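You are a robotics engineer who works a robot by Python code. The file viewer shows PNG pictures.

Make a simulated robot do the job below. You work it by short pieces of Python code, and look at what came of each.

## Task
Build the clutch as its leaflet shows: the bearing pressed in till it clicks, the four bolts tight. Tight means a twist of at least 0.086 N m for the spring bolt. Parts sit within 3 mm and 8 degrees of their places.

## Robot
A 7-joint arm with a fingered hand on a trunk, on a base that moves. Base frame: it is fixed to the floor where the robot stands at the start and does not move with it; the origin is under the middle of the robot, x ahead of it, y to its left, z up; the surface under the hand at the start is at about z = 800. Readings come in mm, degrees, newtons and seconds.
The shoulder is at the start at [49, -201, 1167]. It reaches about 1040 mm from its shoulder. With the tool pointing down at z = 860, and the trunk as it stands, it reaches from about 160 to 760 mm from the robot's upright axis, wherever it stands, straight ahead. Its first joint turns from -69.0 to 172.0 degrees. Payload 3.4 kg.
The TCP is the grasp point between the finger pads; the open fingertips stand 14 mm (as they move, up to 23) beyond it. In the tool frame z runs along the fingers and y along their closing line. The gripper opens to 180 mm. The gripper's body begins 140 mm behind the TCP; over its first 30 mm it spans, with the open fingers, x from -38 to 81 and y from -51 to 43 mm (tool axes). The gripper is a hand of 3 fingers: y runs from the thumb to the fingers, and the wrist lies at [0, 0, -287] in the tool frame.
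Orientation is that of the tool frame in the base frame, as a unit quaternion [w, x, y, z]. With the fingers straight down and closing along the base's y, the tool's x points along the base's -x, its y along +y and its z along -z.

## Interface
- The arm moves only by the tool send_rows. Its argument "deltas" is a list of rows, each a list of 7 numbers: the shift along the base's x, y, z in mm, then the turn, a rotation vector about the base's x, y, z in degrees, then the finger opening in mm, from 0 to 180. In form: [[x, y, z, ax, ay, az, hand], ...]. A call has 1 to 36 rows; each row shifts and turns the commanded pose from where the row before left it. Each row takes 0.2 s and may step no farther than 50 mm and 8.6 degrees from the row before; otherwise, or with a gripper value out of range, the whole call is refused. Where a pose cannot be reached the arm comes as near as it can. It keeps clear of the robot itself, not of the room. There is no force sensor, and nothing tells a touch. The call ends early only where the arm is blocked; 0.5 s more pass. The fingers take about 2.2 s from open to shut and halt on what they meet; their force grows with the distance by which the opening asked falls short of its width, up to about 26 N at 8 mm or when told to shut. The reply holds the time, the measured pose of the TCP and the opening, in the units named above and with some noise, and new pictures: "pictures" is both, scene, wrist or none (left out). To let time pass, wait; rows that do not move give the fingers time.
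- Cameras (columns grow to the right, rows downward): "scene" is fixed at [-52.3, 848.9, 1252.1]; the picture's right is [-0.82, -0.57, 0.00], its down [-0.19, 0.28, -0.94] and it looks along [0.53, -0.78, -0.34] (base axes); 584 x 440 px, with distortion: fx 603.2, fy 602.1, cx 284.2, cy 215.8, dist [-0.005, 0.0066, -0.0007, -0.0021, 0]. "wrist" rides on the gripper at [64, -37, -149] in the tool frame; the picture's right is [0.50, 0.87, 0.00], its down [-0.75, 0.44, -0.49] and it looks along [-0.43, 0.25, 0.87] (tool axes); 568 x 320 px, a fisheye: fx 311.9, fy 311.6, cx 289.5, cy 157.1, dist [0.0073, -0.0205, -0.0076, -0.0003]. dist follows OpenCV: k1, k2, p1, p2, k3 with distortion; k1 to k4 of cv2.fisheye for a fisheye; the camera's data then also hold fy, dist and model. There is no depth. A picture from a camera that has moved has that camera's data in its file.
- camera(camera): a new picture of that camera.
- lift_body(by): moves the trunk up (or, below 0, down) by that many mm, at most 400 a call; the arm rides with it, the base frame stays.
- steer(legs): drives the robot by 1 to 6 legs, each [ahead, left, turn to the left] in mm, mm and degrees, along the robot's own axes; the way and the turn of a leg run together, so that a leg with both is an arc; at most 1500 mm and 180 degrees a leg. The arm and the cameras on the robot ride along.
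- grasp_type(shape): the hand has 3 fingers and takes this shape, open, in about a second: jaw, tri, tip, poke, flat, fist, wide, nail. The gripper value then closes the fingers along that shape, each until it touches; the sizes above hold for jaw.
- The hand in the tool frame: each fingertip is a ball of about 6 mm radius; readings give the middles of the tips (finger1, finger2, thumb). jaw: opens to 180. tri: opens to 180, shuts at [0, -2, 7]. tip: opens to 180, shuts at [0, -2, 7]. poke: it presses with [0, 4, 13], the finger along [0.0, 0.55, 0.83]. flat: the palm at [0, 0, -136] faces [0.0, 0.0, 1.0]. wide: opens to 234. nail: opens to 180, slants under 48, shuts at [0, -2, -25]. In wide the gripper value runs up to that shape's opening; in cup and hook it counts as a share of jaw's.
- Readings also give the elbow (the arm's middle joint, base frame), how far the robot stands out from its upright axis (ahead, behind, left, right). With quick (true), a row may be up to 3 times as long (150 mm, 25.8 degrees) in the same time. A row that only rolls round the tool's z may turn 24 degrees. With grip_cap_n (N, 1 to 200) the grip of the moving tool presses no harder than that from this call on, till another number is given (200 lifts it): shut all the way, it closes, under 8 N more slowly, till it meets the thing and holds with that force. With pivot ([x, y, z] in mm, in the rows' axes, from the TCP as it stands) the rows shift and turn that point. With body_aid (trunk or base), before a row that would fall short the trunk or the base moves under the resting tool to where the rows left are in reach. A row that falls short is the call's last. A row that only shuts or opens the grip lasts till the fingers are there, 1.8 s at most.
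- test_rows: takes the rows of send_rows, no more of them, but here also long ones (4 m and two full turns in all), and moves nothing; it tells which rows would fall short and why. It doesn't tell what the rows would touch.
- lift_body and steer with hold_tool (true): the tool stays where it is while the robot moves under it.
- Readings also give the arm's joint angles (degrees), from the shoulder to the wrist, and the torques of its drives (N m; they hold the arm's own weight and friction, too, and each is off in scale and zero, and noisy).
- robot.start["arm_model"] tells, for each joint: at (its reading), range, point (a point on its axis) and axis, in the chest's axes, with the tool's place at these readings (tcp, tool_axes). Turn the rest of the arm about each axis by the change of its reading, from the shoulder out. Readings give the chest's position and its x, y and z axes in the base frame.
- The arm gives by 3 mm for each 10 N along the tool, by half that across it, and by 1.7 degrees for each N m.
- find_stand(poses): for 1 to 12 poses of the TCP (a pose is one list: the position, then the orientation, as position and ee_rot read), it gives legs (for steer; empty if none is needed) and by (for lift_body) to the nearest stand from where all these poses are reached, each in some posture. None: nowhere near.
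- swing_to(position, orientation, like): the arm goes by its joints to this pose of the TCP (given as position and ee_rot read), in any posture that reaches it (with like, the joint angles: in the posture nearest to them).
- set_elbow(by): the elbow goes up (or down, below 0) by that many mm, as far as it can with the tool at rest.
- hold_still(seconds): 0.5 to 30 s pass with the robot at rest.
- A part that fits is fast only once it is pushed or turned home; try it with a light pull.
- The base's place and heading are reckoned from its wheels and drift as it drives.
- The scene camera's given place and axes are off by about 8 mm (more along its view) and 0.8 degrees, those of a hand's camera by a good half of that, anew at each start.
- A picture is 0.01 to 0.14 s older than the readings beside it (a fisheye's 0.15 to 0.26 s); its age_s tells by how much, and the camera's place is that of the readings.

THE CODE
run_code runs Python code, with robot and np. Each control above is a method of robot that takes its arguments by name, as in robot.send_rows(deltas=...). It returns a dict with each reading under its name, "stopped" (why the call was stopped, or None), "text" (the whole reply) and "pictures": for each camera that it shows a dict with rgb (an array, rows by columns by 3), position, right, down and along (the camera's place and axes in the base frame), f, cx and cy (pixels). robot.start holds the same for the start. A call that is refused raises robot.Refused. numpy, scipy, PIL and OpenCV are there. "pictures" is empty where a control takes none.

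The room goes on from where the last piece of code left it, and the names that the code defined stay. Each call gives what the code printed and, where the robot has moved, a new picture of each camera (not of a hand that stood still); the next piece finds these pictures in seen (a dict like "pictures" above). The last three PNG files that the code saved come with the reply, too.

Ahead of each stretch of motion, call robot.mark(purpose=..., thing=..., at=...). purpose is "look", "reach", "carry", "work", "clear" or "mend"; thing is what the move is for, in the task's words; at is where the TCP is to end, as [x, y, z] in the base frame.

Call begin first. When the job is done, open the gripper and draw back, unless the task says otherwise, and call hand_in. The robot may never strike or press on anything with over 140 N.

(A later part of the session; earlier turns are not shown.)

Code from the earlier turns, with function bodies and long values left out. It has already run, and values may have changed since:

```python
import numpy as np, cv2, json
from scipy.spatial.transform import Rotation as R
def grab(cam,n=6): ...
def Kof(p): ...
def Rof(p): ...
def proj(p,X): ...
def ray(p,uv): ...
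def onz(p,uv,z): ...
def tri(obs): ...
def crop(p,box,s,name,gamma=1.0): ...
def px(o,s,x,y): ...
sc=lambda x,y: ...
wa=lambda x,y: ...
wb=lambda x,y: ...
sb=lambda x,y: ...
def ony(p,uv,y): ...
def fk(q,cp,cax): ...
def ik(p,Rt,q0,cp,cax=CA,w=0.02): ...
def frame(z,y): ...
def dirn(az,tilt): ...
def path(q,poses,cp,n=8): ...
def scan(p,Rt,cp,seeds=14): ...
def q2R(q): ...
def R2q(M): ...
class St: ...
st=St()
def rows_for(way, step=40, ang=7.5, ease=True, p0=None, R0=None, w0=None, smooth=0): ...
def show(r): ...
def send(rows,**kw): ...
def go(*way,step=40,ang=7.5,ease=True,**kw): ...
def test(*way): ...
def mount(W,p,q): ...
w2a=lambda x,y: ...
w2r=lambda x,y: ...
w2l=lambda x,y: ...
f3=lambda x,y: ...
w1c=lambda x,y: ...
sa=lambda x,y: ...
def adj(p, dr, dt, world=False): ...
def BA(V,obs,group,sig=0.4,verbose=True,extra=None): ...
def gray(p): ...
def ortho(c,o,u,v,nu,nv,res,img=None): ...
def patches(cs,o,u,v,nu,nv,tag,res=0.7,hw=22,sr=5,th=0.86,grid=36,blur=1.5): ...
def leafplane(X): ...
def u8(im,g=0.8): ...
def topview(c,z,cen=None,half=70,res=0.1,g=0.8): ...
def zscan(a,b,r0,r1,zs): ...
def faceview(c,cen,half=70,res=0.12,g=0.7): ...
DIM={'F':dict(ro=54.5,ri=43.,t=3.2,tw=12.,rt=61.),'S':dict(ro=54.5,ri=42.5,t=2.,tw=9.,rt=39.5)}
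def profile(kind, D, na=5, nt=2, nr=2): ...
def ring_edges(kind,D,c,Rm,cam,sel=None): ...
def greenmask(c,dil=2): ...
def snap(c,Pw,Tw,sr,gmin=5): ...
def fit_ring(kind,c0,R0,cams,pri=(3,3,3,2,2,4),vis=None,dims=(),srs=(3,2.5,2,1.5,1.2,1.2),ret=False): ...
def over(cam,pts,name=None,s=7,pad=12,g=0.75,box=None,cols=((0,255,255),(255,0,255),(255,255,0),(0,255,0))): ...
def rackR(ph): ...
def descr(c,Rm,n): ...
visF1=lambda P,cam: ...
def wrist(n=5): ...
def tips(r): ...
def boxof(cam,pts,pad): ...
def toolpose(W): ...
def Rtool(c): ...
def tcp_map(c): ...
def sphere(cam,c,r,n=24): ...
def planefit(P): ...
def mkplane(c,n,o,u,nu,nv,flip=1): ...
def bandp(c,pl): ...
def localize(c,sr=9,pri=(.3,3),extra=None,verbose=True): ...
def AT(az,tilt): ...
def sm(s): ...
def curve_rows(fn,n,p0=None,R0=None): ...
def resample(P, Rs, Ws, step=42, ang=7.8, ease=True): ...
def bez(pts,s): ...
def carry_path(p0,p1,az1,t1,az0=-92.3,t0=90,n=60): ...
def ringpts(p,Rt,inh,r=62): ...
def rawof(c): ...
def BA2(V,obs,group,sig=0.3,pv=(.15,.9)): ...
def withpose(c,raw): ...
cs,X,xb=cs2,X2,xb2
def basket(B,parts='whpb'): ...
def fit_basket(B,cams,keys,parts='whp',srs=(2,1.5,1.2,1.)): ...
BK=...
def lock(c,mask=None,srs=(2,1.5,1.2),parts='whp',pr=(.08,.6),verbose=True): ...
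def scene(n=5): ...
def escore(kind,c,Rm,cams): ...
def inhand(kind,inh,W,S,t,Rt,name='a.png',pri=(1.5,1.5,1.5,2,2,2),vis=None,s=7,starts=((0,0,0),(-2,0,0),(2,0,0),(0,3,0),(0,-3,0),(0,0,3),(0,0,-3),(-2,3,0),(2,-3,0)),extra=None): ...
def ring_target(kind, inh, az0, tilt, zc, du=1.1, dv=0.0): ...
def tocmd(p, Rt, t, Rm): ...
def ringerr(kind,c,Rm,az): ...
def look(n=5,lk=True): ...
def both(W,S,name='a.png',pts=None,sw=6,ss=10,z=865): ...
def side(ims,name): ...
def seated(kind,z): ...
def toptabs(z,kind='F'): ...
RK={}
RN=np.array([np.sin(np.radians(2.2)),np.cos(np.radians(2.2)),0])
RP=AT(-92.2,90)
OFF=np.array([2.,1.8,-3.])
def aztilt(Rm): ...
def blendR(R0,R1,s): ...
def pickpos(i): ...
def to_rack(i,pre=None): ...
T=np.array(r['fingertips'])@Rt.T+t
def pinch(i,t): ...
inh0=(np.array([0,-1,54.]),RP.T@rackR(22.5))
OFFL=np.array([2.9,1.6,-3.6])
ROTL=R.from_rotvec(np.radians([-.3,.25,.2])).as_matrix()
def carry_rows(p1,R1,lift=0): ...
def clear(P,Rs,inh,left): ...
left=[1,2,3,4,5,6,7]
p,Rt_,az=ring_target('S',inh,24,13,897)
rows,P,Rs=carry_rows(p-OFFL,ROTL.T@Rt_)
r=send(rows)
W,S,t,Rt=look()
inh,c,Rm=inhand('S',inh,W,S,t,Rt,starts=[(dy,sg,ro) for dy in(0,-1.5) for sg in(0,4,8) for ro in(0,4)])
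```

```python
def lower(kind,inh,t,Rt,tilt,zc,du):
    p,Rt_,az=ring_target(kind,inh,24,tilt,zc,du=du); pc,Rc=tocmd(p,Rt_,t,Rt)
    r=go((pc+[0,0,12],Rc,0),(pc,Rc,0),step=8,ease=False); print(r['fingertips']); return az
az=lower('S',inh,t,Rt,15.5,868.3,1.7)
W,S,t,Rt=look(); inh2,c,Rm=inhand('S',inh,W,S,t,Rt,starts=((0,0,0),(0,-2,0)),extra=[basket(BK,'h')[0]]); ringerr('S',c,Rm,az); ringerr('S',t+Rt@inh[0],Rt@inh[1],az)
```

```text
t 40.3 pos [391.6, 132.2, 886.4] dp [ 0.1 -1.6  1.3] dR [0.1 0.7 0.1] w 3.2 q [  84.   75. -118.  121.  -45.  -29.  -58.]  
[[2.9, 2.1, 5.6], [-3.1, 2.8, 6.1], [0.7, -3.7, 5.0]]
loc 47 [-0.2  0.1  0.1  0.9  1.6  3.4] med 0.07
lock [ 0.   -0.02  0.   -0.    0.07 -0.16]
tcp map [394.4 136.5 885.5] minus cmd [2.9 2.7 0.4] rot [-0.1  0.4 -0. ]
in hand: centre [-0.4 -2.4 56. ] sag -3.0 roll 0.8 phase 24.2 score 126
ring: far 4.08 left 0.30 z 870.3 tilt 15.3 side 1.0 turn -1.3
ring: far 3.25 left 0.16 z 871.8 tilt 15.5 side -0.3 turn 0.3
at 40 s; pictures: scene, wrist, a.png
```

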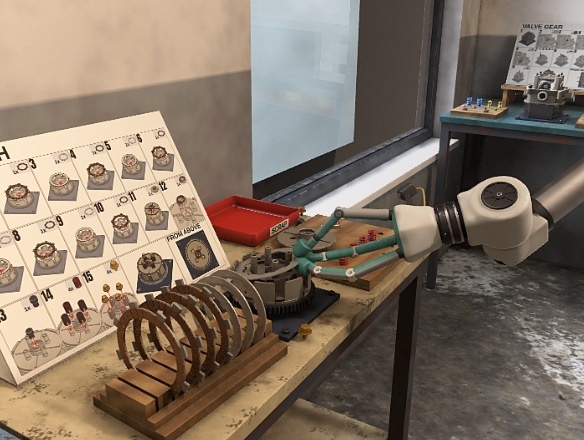

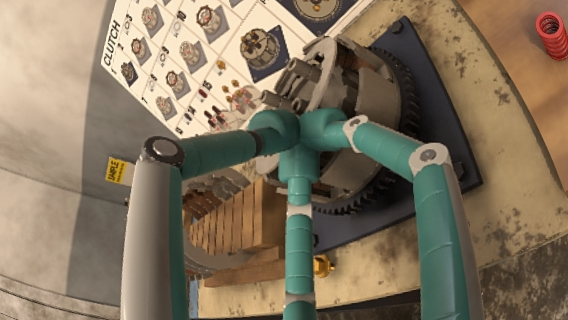

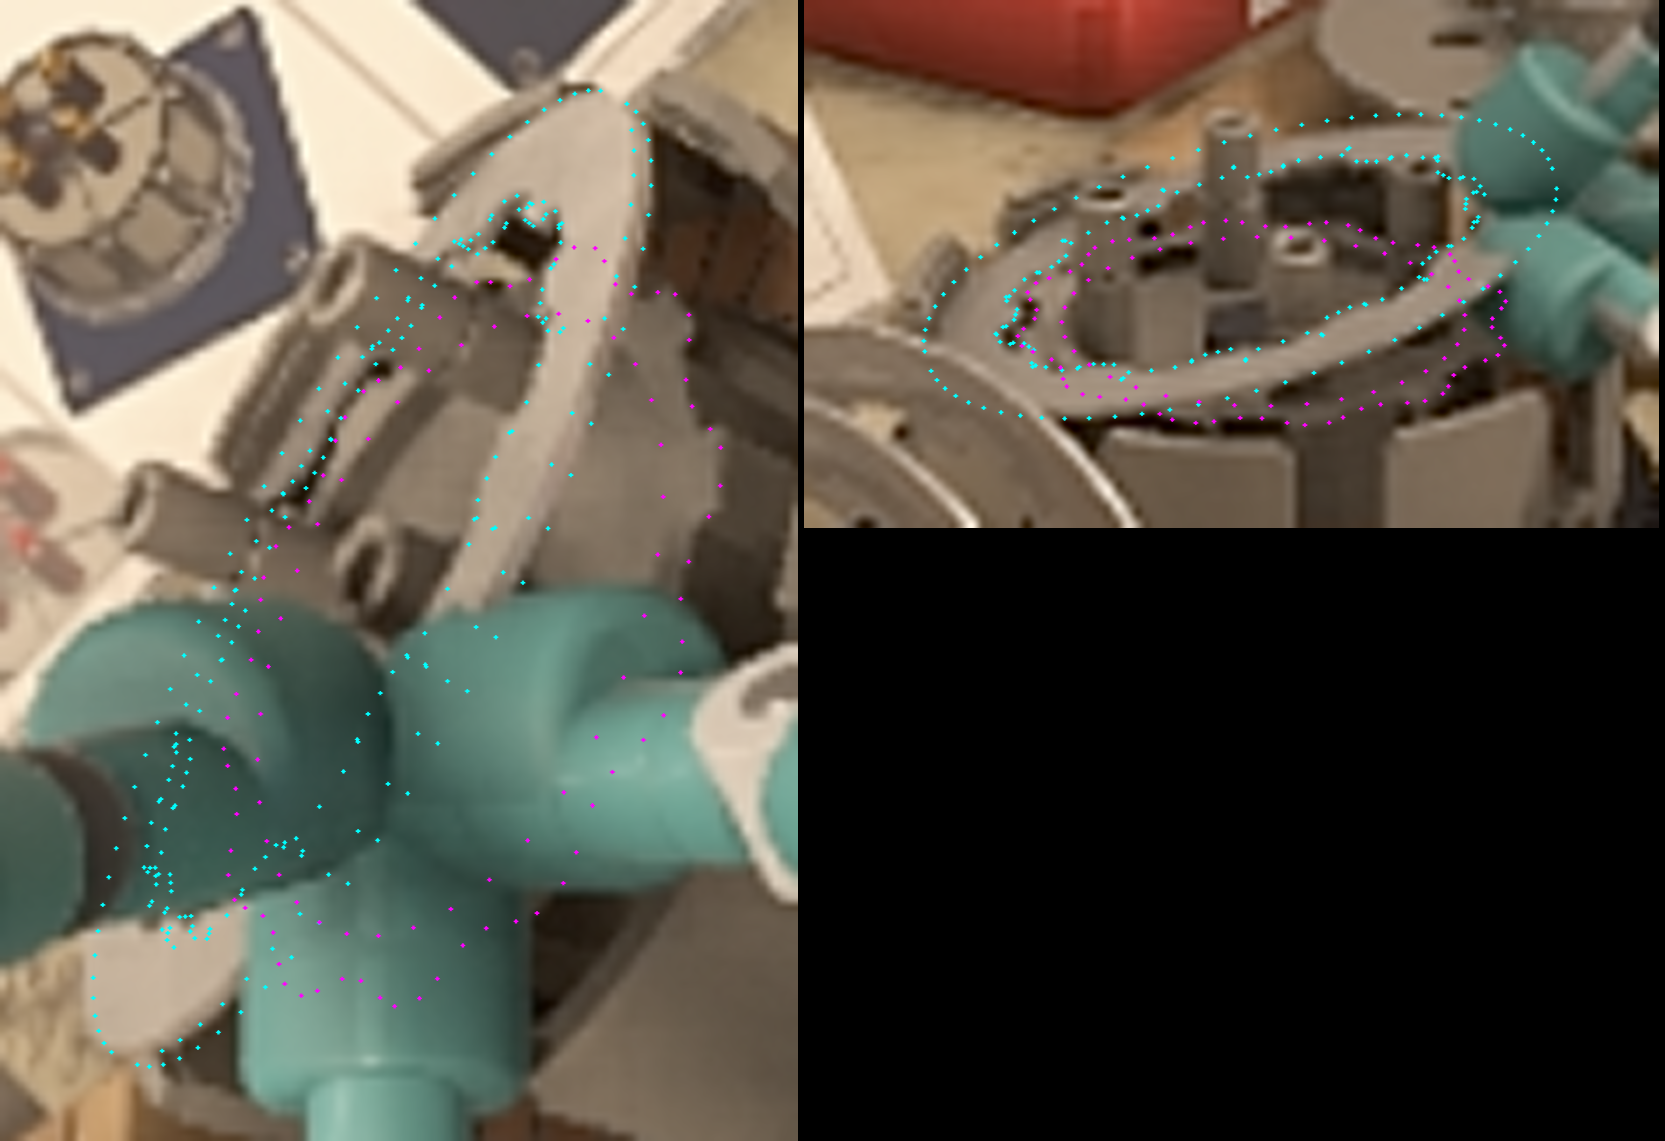

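```python
W,S,t,Rt=look(); inh2,c,Rm=inhand('S',inh,W,S,t,Rt,starts=((0,0,0),(0,-2,0),(1.5,0,0)),extra=[basket(BK,'h')[0]]); ringerr('S',c,Rm,az); ringerr('S',t+Rt@inh[0],Rt@inh[1],az)
print(r['joint torques'],r['chest position'],r['chest axes'],r['robot x, y, heading'])
```

```text
loc 47 [-0.2  0.1  0.1  0.9  1.6  3.4] med 0.07
lock [ 0.   -0.02  0.   -0.01  0.07 -0.19]
tcp map [394.4 136.5 885.5] minus cmd [2.9 2.7 0.4] rot [-0.1  0.4 -0. ]
in hand: centre [-0.3 -2.4 55.9] sag -3.0 roll 0.8 phase 24.3 score 125
ring: far 4.01 left 0.25 z 870.2 tilt 15.3 side 1.0 turn -1.3
ring: far 3.25 left 0.17 z 871.8 tilt 15.5 side -0.3 turn 0.3
[5.25, 3.18, 10.63, 7.8, -0.14, -0.27, 0.0] [-194.9, 321.1, 1165.7] [[0.9949, -0.0042, -0.1012], [0.0048, 1.0, 0.0055], [0.1012, -0.0059, 0.9948]] [-227.6, 328.7, -0.2]
at 40 s; pictures: a.png
```

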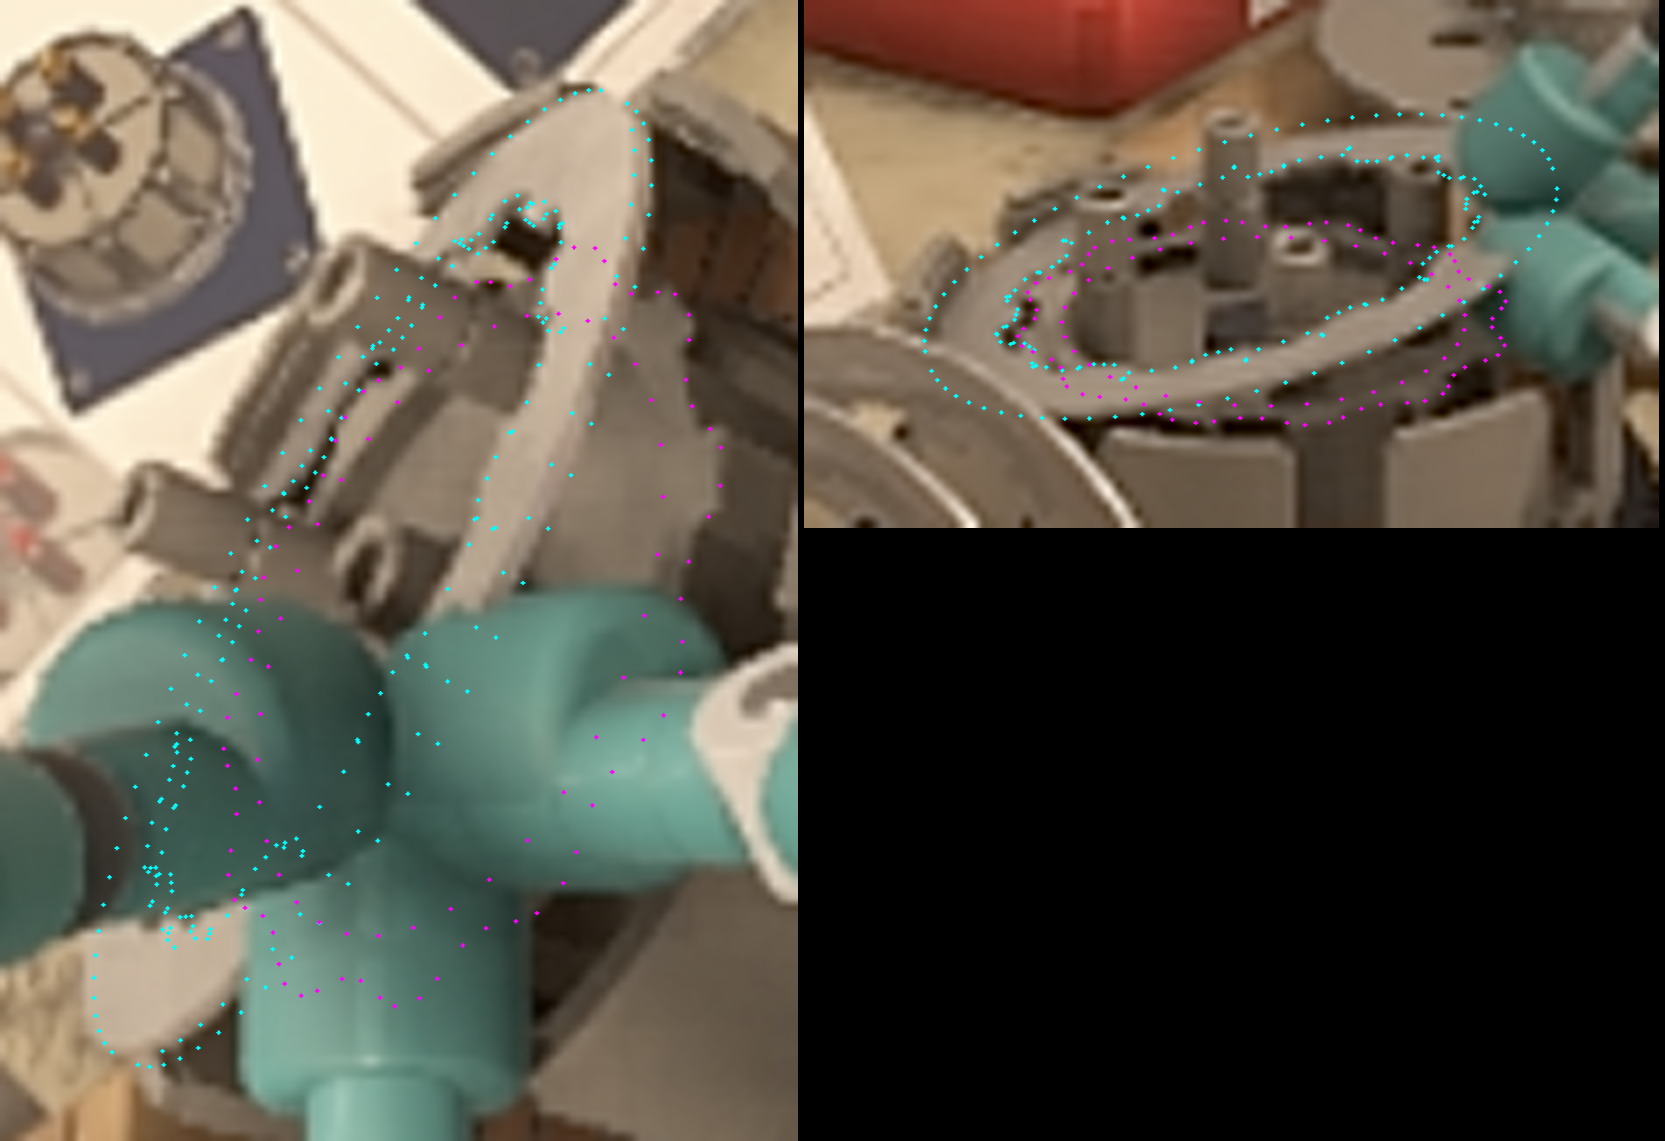

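```python
def look(n=5,lk=True,wait=True):
    if wait: r=robot.hold_still(seconds=0.5); show(r)
    W=localize(wrist(n)); W=lock(W) if lk else W; S=scene(n); t,Rt=tcp_map(W); print('tcp map',t,'minus cmd',t-st.p,'rot',np.degrees(R.from_matrix(Rt@st.R.T).as_rotvec())); return W,S,t,Rt
W,S,t,Rt=look(); inh2,c,Rm=inhand('S',inh,W,S,t,Rt,starts=((0,0,0),(0,-2,0),(1.5,0,0)),extra=[basket(BK,'h')[0]]); ringerr('S',c,Rm,az); ringerr('S',t+Rt@inh[0],Rt@inh[1],az)
```

```text
t 40.8 pos [391.6, 132.1, 886.2] dp [ 0.1 -1.7  1.1] dR [0.1 0.7 0.1] w 3.2 q [  84.   75. -118.  121.  -45.  -29.  -58.]  
loc 48 [-0.2  0.1  0.   0.5  1.9  1. ] med 0.07
lock [ 0.01 -0.01  0.    0.04  0.12 -0.08]
tcp map [394.1 136.6 882.7] minus cmd [ 2.7  2.8 -2.4] rot [-0.1  0.4 -0. ]
in hand: centre [-0.1 -3.6 54.8] sag -2.6 roll -0.6 phase 22.5 score 145
ring: far 3.12 left 0.26 z 868.9 tilt 15.7 side -0.4 turn 0.3
ring: far 3.04 left 0.41 z 869.0 tilt 15.5 side -0.3 turn 0.3
at 41 s; pictures: scene, wrist, a.png
```

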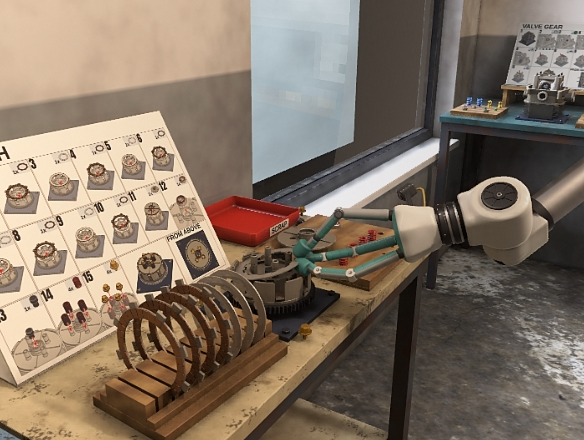

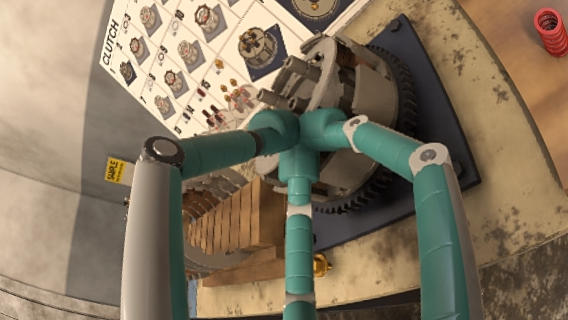

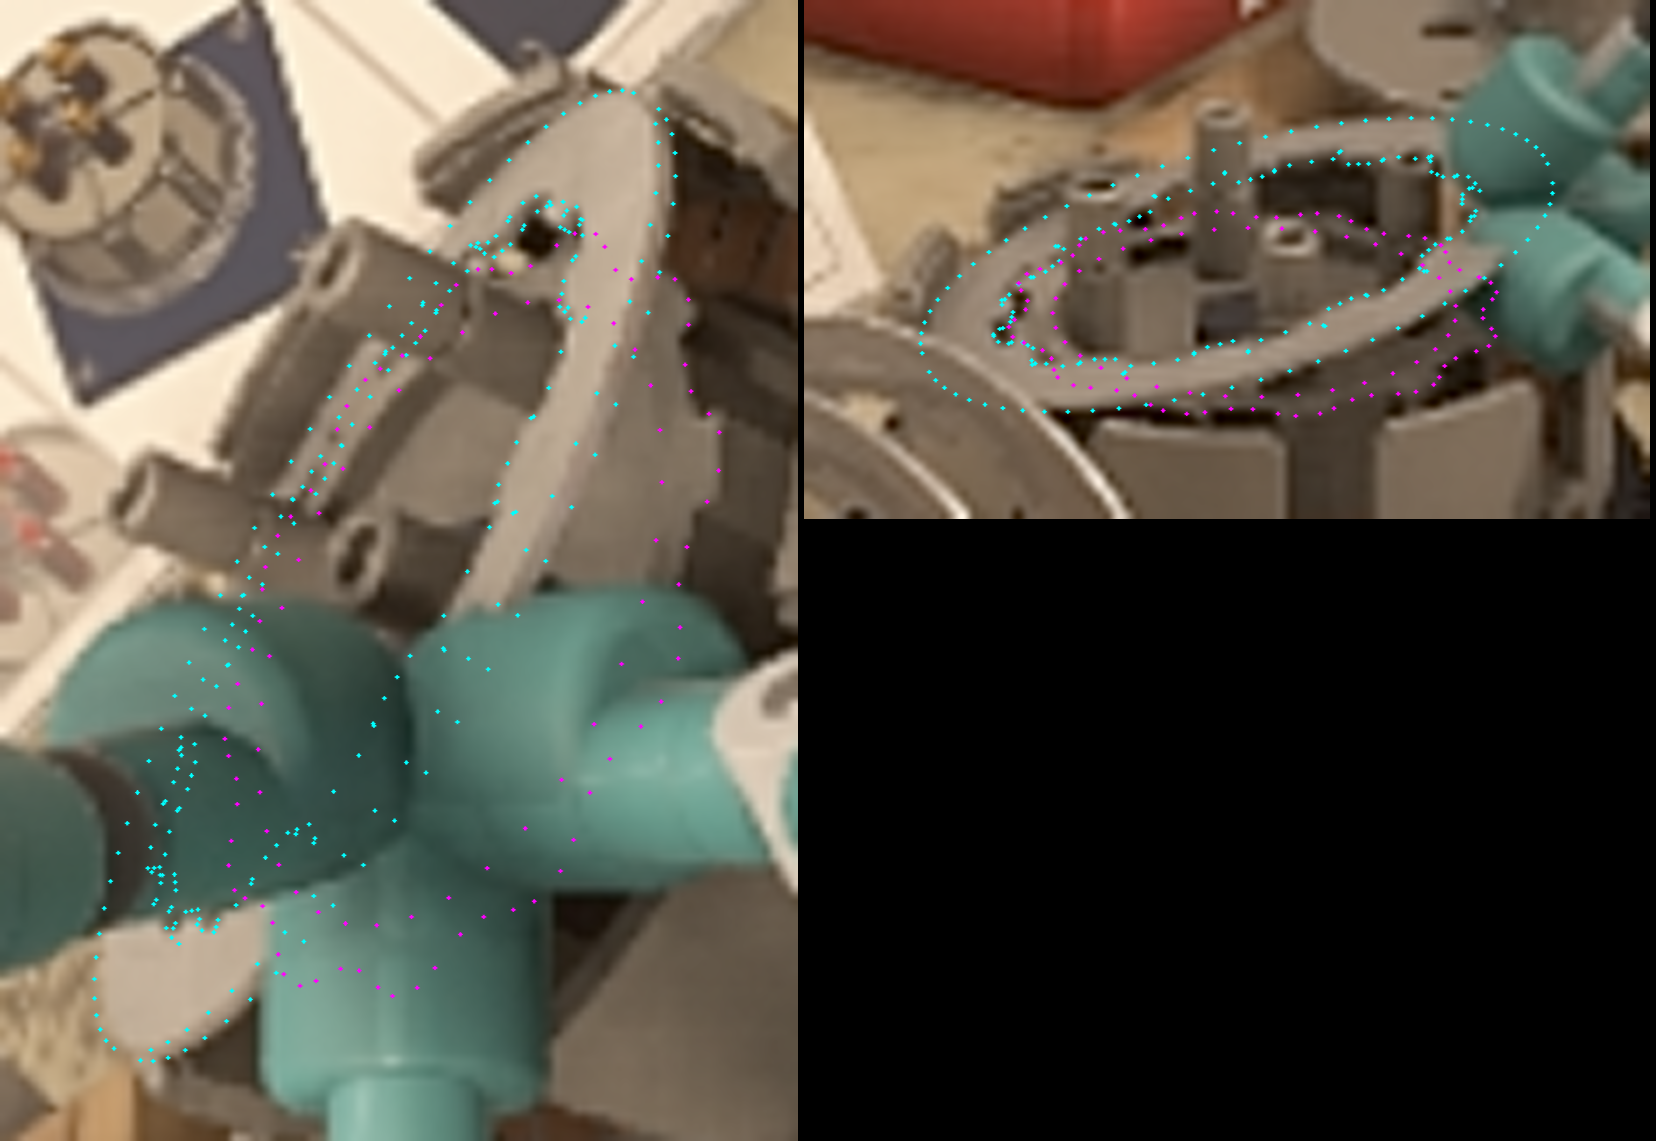

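```python
d=dirn(az,0); l=np.cross([0,0,1.],d)
send([[*(-1.5*d-.3*l+[0,0,-1.]),0,0,0,0],[0,0,0,0,0,0,0]])
robot.mark(purpose='clear',thing='steel plate',at=list(map(float,st.p-14*d)))
def release(d):
    rows=[[0,0,0,0,0,0,12]]+[[*(-3.5*d),0,0,0,12]]*4
    return send([[float(x) for x in o] for o in rows])
r=release(d); print(r['fingertips'])
W,S,t,Rt=look(); both(W,S)
```

```text
t 41.2 pos [391.2, 131.1, 884.5] dp [ 1.  -1.8  0.4] dR [0.1 0.7 0.1] w 3.2 q [  83.   75. -118.  120.  -46.  -29.  -58.]  
t 43.1 pos [376.2, 125.0, 884.9] dp [-1.3 -2.1  0.8] dR [0.2 0.6 0. ] w 11.5 q [  82.   77. -118.  122.  -48.  -29.  -57.]  
[[10.0, 5.8, 7.2], [-10.9, 6.2, 6.7], [-0.1, -13.1, 7.3]]
t 43.6 pos [376.3, 125.1, 884.8] dp [-1.2 -2.   0.7] dR [0.2 0.6 0. ] w 11.5 q [  82.   77. -118.  122.  -48.  -29.  -57.]  
loc 46 [-0.2  0.   0.  -0.3  0.9  1.7] med 0.07
lock [-0.03  0.   -0.    0.29  0.03 -0.23]
tcp map [379.6 129.5 881.7] minus cmd [ 2.1  2.3 -2.4] rot [-0.1  0.4 -0.1]
at 44 s; pictures: scene, wrist, a.png
```

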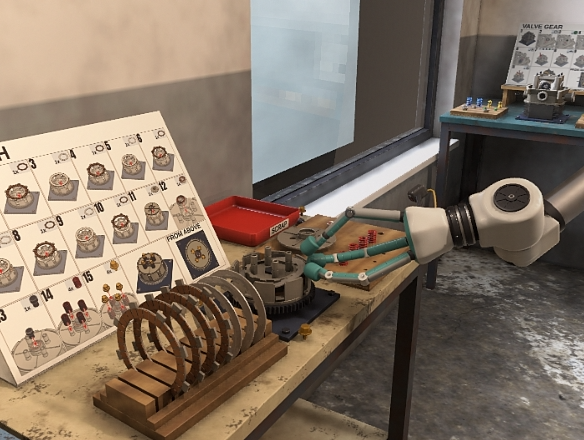

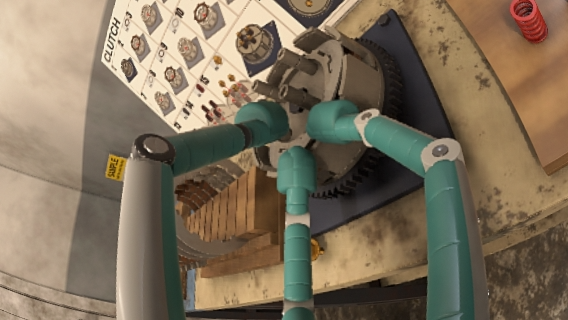

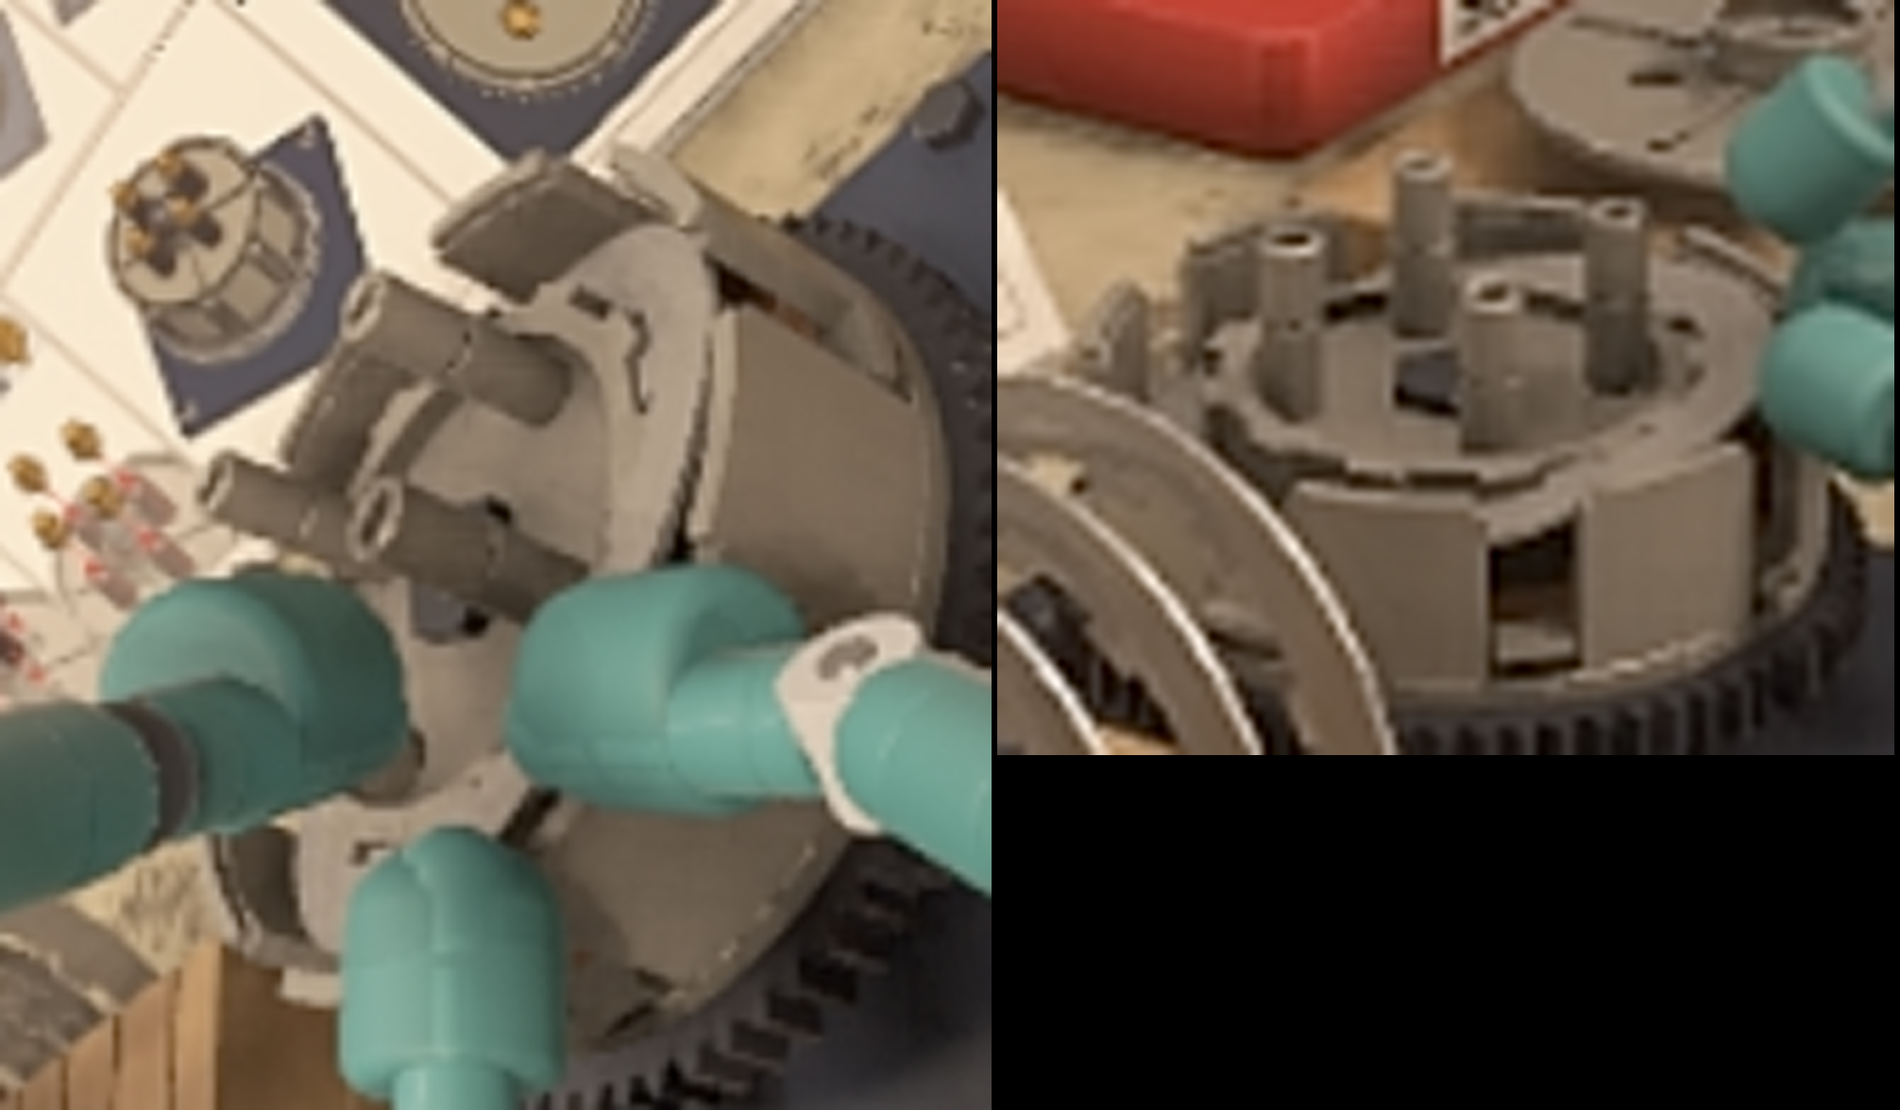

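```python
def hidden(P,cam):
    # is the sight line stopped by the hub or the wall?
    v=cam['position']-P; v/=np.linalg.norm(v,axis=1)[:,None]; hid=np.zeros(len(P),bool)
    for s_ in np.arange(1,130,1.):
        Q=P+v*s_-[BK['x'],BK['y'],0]; rr=np.hypot(Q[:,0],Q[:,1]); a=(np.degrees(np.arctan2(Q[:,1],Q[:,0]))-BK['yaw'])
        hid|=(rr<38.4)&(Q[:,2]<BK['zh']); hid|=(rr>56)&(rr<60.6)&(Q[:,2]<BK['zw'])&(np.abs((a+22.5)%45-22.5)>7.3)
        hid|=(np.hypot(rr*np.cos(np.radians(a%90-45))-27,rr*np.sin(np.radians(a%90-45)))<5.5)&(Q[:,2]<884.2)
    return hid
visB=lambda P,cam:(~hidden(P,cam))*1.
def findring(kind,W,S,cands,name='a.png',pri=(1,1,1.5,2,2,1.5)):
    best=None
    for zc,tl,azd in cands:
        Rm=R.from_rotvec(np.radians(tl)*np.cross([0,0,1.],dirn(azd,0))).as_matrix()@seated(kind,0)[1]
        o=fit_ring(kind,np.array([BK['x'],BK['y'],zc]),Rm,[W,S],pri=pri,vis=visB,srs=(2,1.5,1.2))
        if best is None or o[3]>best[3]: best=o
    c,Rm=best[:2]; ringerr(kind,c,Rm,24.5); print('score',round(best[3]))
    ims=[]
    for cm,s_ in((W,6),(S,11)):
        Pw=ring_edges(kind,DIM[kind],c,Rm,cm)[0]; ims.append(over(cm,Pw[~hidden(Pw,cm)],s=s_,pad=14))
    side(ims,name); return c,Rm
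c,Rm=findring('S',W,S,[(zc,tl,a) for zc,tl in((852,12),(854,10),(855,13)) for a in(10,24,38)])
```

```text
ring: far 0.94 left 0.04 z 852.9 tilt 12.3 side 1.7 turn 0.9
score 78
at 44 s; pictures: a.png
```

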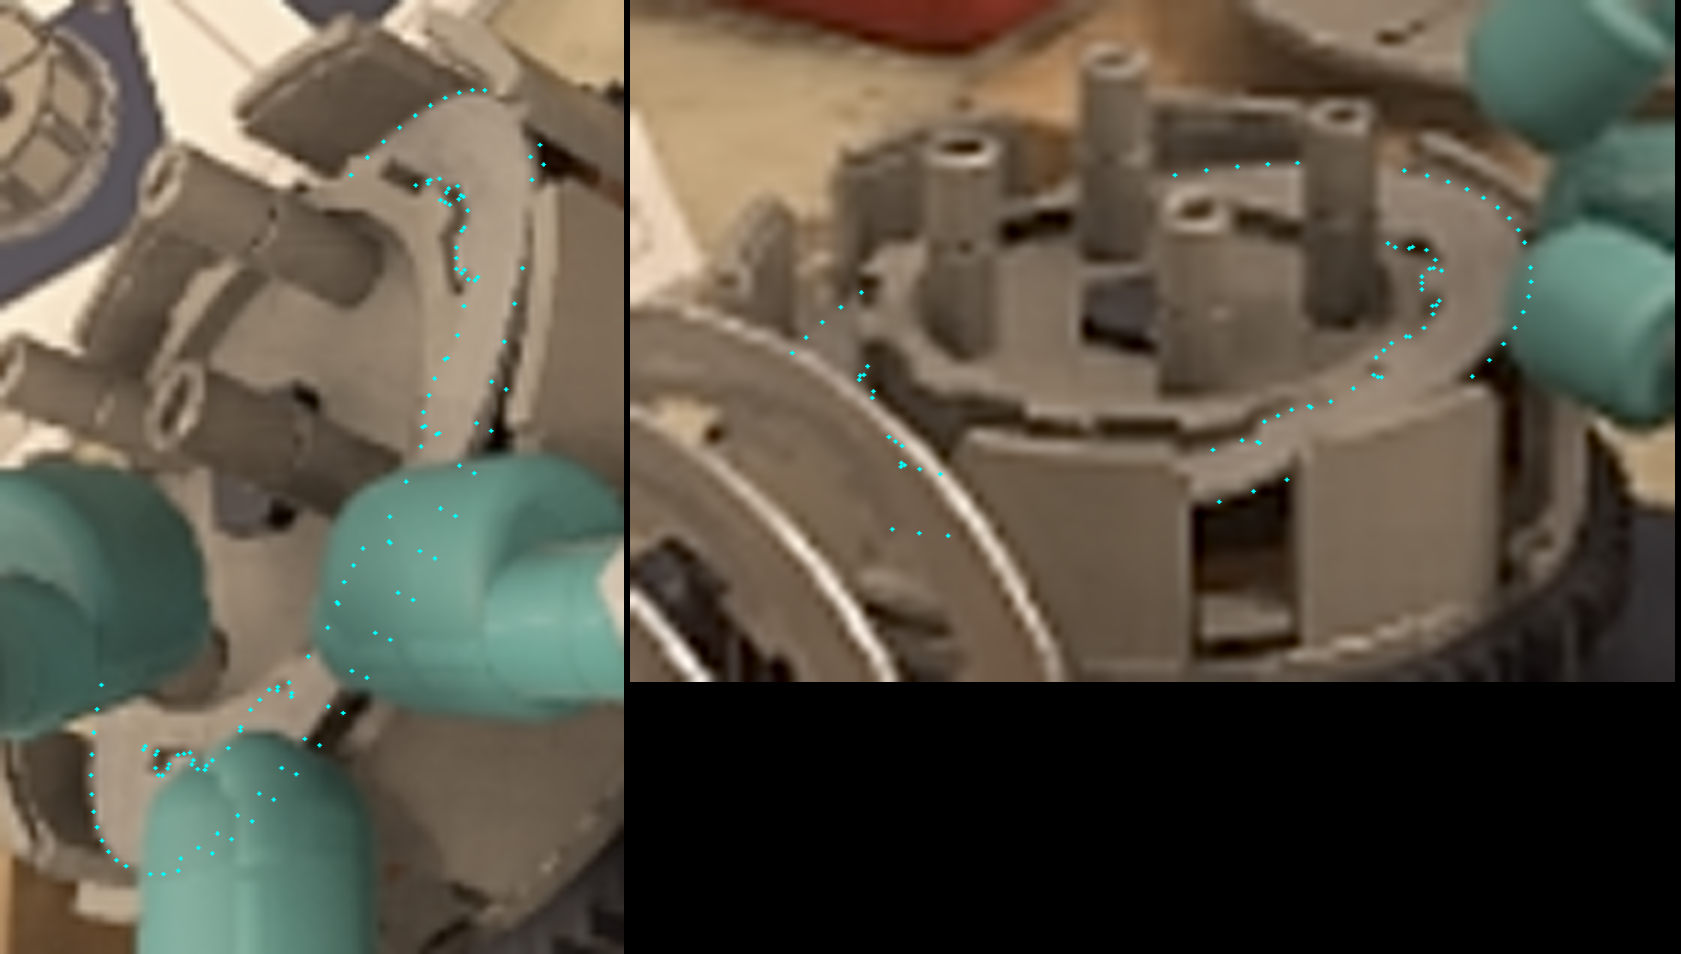

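```python
def fingers(w,slant=None):
    r_=w/2+6.4; sl=np.radians(45-(w-22)*.17 if slant is None else slant); out=[]
    for a in(30,150,270):
        e=np.array([np.cos(np.radians(a)),np.sin(np.radians(a)),0]); b=e*r_+[0,0,7]; out.append(np.array([b+s_*(e*np.sin(sl)-np.array([0,0,np.cos(sl)])) for s_ in np.arange(0,38,1.)]))
    return out
def basket_cloud():
    Q=[]
    for k in range(8):
        for a in np.linspace(7.3,37.7,25):
            for r_ in(56.3,58.4,60.6):
                for z in np.arange(850,865,1.): Q.append([r_*np.cos(np.radians(45*k+a)),r_*np.sin(np.radians(45*k+a)),z+.6,0])
    for a in np.arange(0,360,1.):
        for r_ in(34,36,38.4)+((41.4,) if abs(a%30-15)<6.5 else()):
            for z in(853,855,857,859.6): Q.append([r_*np.cos(np.radians(a)),r_*np.sin(np.radians(a)),z,1])
    for k in range(4):
        for a in np.arange(0,360,15.):
            for z in np.arange(860.2,885,1.): Q.append([27*np.cos(np.radians(45+90*k))+5.3*np.cos(np.radians(a)),27*np.sin(np.radians(45+90*k))+5.3*np.sin(np.radians(a)),z,2])
    Q=np.array(Q); Q[:,:3]=Q[:,:3]@R.from_euler('z',BK['yaw'],degrees=True).as_matrix().T+[BK['x'],BK['y'],0]; return Q
from scipy.spatial import cKDTree
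BQ=basket_cloud(); BT=[cKDTree(BQ[BQ[:,3]==k,:3]) for k in range(3)]
def fclear(p,Rt,w): return np.array([[tr.query(f@Rt.T+p)[0].min()-6 for tr in BT] for f in fingers(w)])
azp=BK['yaw']+22.5; d=dirn(azp,0); CB=np.array([BK['x'],BK['y'],0])
for tl in(35,45,55):
  for w in(24,28,32):
    for u in(-45,-48):
        Rt_=AT(azp,tl); f=fingers(w); mid=(f[0][0]+f[1][0])/2; p=CB+u*d+[0,0,865.5]-Rt_@mid
        print(tl,w,u,'R %.1f'%np.hypot(u,f[0][0,0]),fclear(p,Rt_,w).round(1).tolist())
```

```text
35 24 -45 R 47.7 [[0.9, 2.7, 9.6], [0.9, 3.8, 21.7], [29.9, 22.9, 1.0]]
35 24 -48 R 50.6 [[-1.0, 4.9, 12.5], [-1.0, 5.6, 23.7], [27.7, 22.6, 2.3]]
35 28 -45 R 48.3 [[-0.1, 3.1, 10.1], [-0.1, 5.0, 23.1], [32.8, 25.7, 2.3]]
35 28 -48 R 51.1 [[0.3, 5.4, 12.9], [0.3, 6.6, 25.0], [30.6, 25.2, 3.1]]
35 32 -45 R 49.0 [[-1.2, 3.6, 10.7], [-1.2, 5.6, 23.8], [35.7, 28.4, 4.2]]
35 32 -48 R 51.8 [[0.3, 5.9, 13.5], [0.3, 7.8, 26.3], [33.6, 27.8, 4.5]]
45 24 -45 R 47.7 [[1.2, 2.7, 9.6], [1.2, 3.8, 21.7], [31.0, 20.8, -0.9]]
45 24 -48 R 50.6 [[-0.7, 4.9, 12.5], [-0.7, 5.6, 23.7], [28.5, 20.0, -0.3]]
45 28 -45 R 48.3 [[0.6, 3.1, 10.1], [0.6, 5.0, 23.1], [33.9, 23.5, -0.1]]
45 28 -48 R 51.1 [[0.4, 5.4, 12.9], [0.4, 6.6, 25.0], [31.5, 22.6, -0.1]]
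45 32 -45 R 49.0 [[-0.6, 3.6, 10.7], [-0.6, 5.6, 23.8], [36.9, 26.3, 1.6]]
45 32 -48 R 51.8 [[0.7, 5.9, 13.5], [0.7, 7.8, 26.3], [34.4, 25.2, 1.2]]
55 24 -45 R 47.7 [[1.7, 2.7, 9.6], [1.7, 3.8, 21.7], [31.8, 18.6, -0.6]]
55 24 -48 R 50.6 [[-0.4, 4.9, 12.5], [-0.4, 5.6, 23.7], [29.1, 17.4, -0.9]]
55 28 -45 R 48.3 [[1.0, 3.1, 10.1], [1.0, 5.0, 23.1], [34.8, 21.3, 0.2]]
55 28 -48 R 51.1 [[0.6, 5.4, 12.9], [0.6, 6.6, 25.0], [32.1, 19.9, -0.8]]
55 32 -45 R 49.0 [[-0.1, 3.6, 10.7], [-0.1, 5.6, 23.8], [37.8, 24.1, 1.5]]
55 32 -48 R 51.8 [[0.8, 5.9, 13.5], [0.8, 7.8, 26.3], [35.1, 22.6, -0.0]]
at 44 s; pictures: none, as the robot has not moved
```

```python
def presspose(tl,w,u,z):
    Rt_=AT(azp,tl); f=fingers(w); mid=(f[0][0]+f[1][0])/2; return CB+u*d+[0,0,z]-Rt_@mid,Rt_
for tl in(22,28):
    for u in(-45.5,-48): print(tl,u,fclear(*presspose(tl,27,u,866.3),27).round(1).tolist())
robot.mark(purpose='mend',thing='steel plate',at=list(map(float,presspose(28,27,-48,866.3)[0]-OFFL)))
p,Rt_=presspose(28,27,-45.5,874); pc,Rc=tocmd(p,Rt_,t,Rt)
r=go((st.p+[0,0,6]+3*d,blendR(st.R,Rc,.4),18),(pc,Rc,27),step=8,ang=4,ease=False); print(r['fingertips'])
W,S,t,Rt=look(); T=np.array(st.last['fingertips'])@Rt.T+t; print([( (q-CB)@d,(q-CB)@np.cross([0,0,1.],d),q[2]) for q in T])
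both(W,S,'a.png',[sphere(W,q,6) for q in T])
```

```text
22 -45.5 [[0.1, 3.9, 10.4], [0.1, 5.4, 23.1], [30.7, 28.4, 7.1]]
22 -48 [[-0.0, 5.7, 12.8], [-0.0, 6.7, 24.6], [29.2, 28.4, 8.3]]
28 -45.5 [[0.4, 3.9, 10.4], [0.4, 5.4, 23.1], [31.5, 27.2, 5.0]]
28 -48 [[0.1, 5.7, 12.8], [0.1, 6.7, 24.6], [29.8, 27.1, 6.0]]
t 44.8 pos [395.4, 134.5, 887.5] dp [ 0.7 -1.2 -1. ] dR [-0.   0.3 -0. ] w 26.4 q [  95.   74. -125.  127.  -15.  -30.  -82.]  
[[16.7, 10.7, 7.2], [-17.7, 9.8, 8.6], [0.0, -20.2, 7.6]]
t 45.3 pos [395.5, 134.5, 887.7] dp [ 0.8 -1.2 -0.8] dR [-0.   0.3 -0. ] w 26.4 q [  95.   74. -125.  127.  -15.  -31.  -82.]  
loc 42 [-0.2 -0.  -0.   0.4  2.  -0.3] med 0.07
lock [ 0.01 -0.   -0.01  0.47  0.03 -0.66]
tcp map [397.6 138.7 886.2] minus cmd [ 2.9  3.  -2.3] rot [-0.3  0.3 -0.1]
[(np.float64(-44.64374892238711), np.float64(-16.448924804632217), np.float64(873.4284312519818)), (np.float64(-43.013058931616406), np.float64(17.9520879734943), np.float64(873.4331930207845)), (np.float64(-29.80586852548131), np.float64(0.36924780006945673), np.float64(900.4625720848707))]
at 45 s; pictures: scene, wrist, a.png
```

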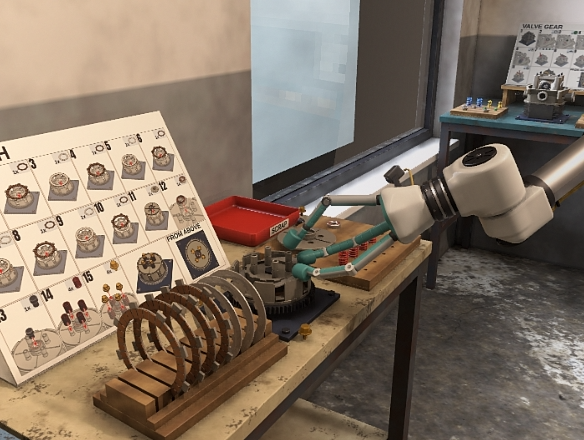

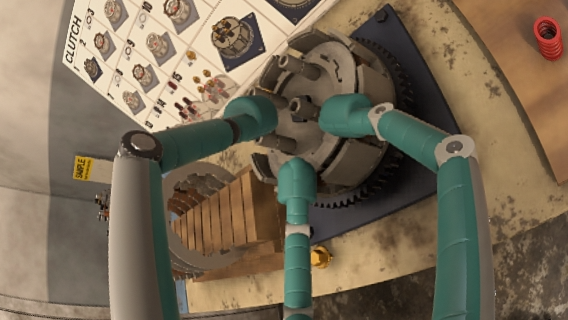

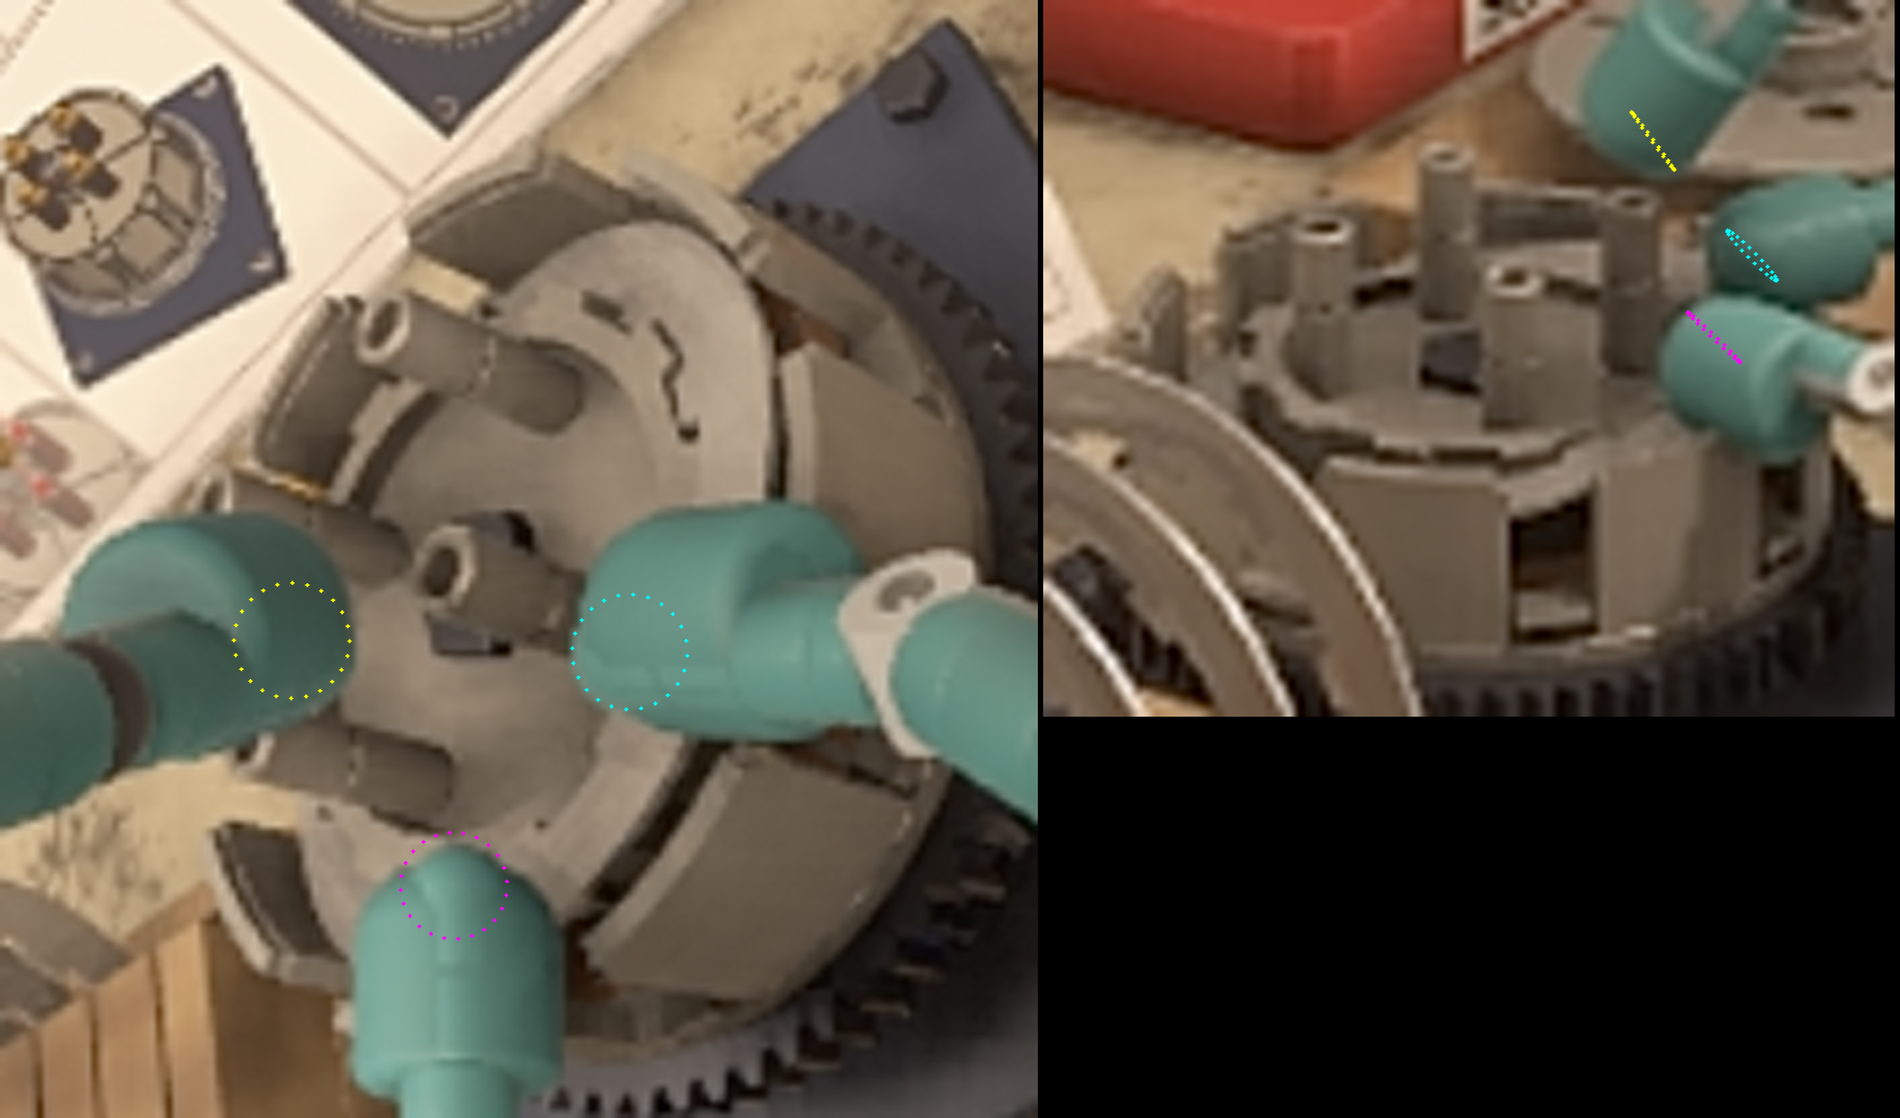

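```python
l=np.cross([0,0,1.],d)
r=go((st.p-1.2*d-.7*l+[0,0,-3],None,27),(st.p-1.2*d-.7*l+[0,0,-7.5],None,27),(st.p-3.7*d-.7*l+[0,0,-7.5],None,27),step=1.6,ease=False); print(r['fingertips'])
W,S,t,Rt=look(); T=np.array(st.last['fingertips'])@Rt.T+t; print(np.array([( (q-CB)@d,(q-CB)@l,q[2]) for q in T]))
both(W,S)
```

```text
t 47.1 pos [392.4, 133.3, 881.0] dp [ 0.7 -0.2  0. ] dR [-0.   0.3 -0. ] w 26.3 q [  94.   74. -125.  126.  -17.  -30.  -81.]  
[[16.7, 10.7, 7.2], [-16.8, 10.5, 6.9], [0.0, -20.2, 7.6]]
t 47.6 pos [391.9, 131.2, 881.7] dp [ 0.2 -2.3  0.7] dR [-0.1  0.2  0. ] w 26.3 q [  94.   74. -125.  126.  -17.  -30.  -81.]  
loc 41 [-0.2 -0.   0.1  1.   1.8  1.1] med 0.08
lock [ 0.01 -0.03 -0.01  0.35  0.02 -0.66]
tcp map [394.5 136.3 878.3] minus cmd [ 2.9  2.8 -2.7] rot [-0.4  0.3 -0.1]
[[-48.4 -17.3 865.5]
 [-48.6  16.2 865.7]
 [-33.6  -0.5 892.6]]
at 48 s; pictures: scene, wrist, a.png
```

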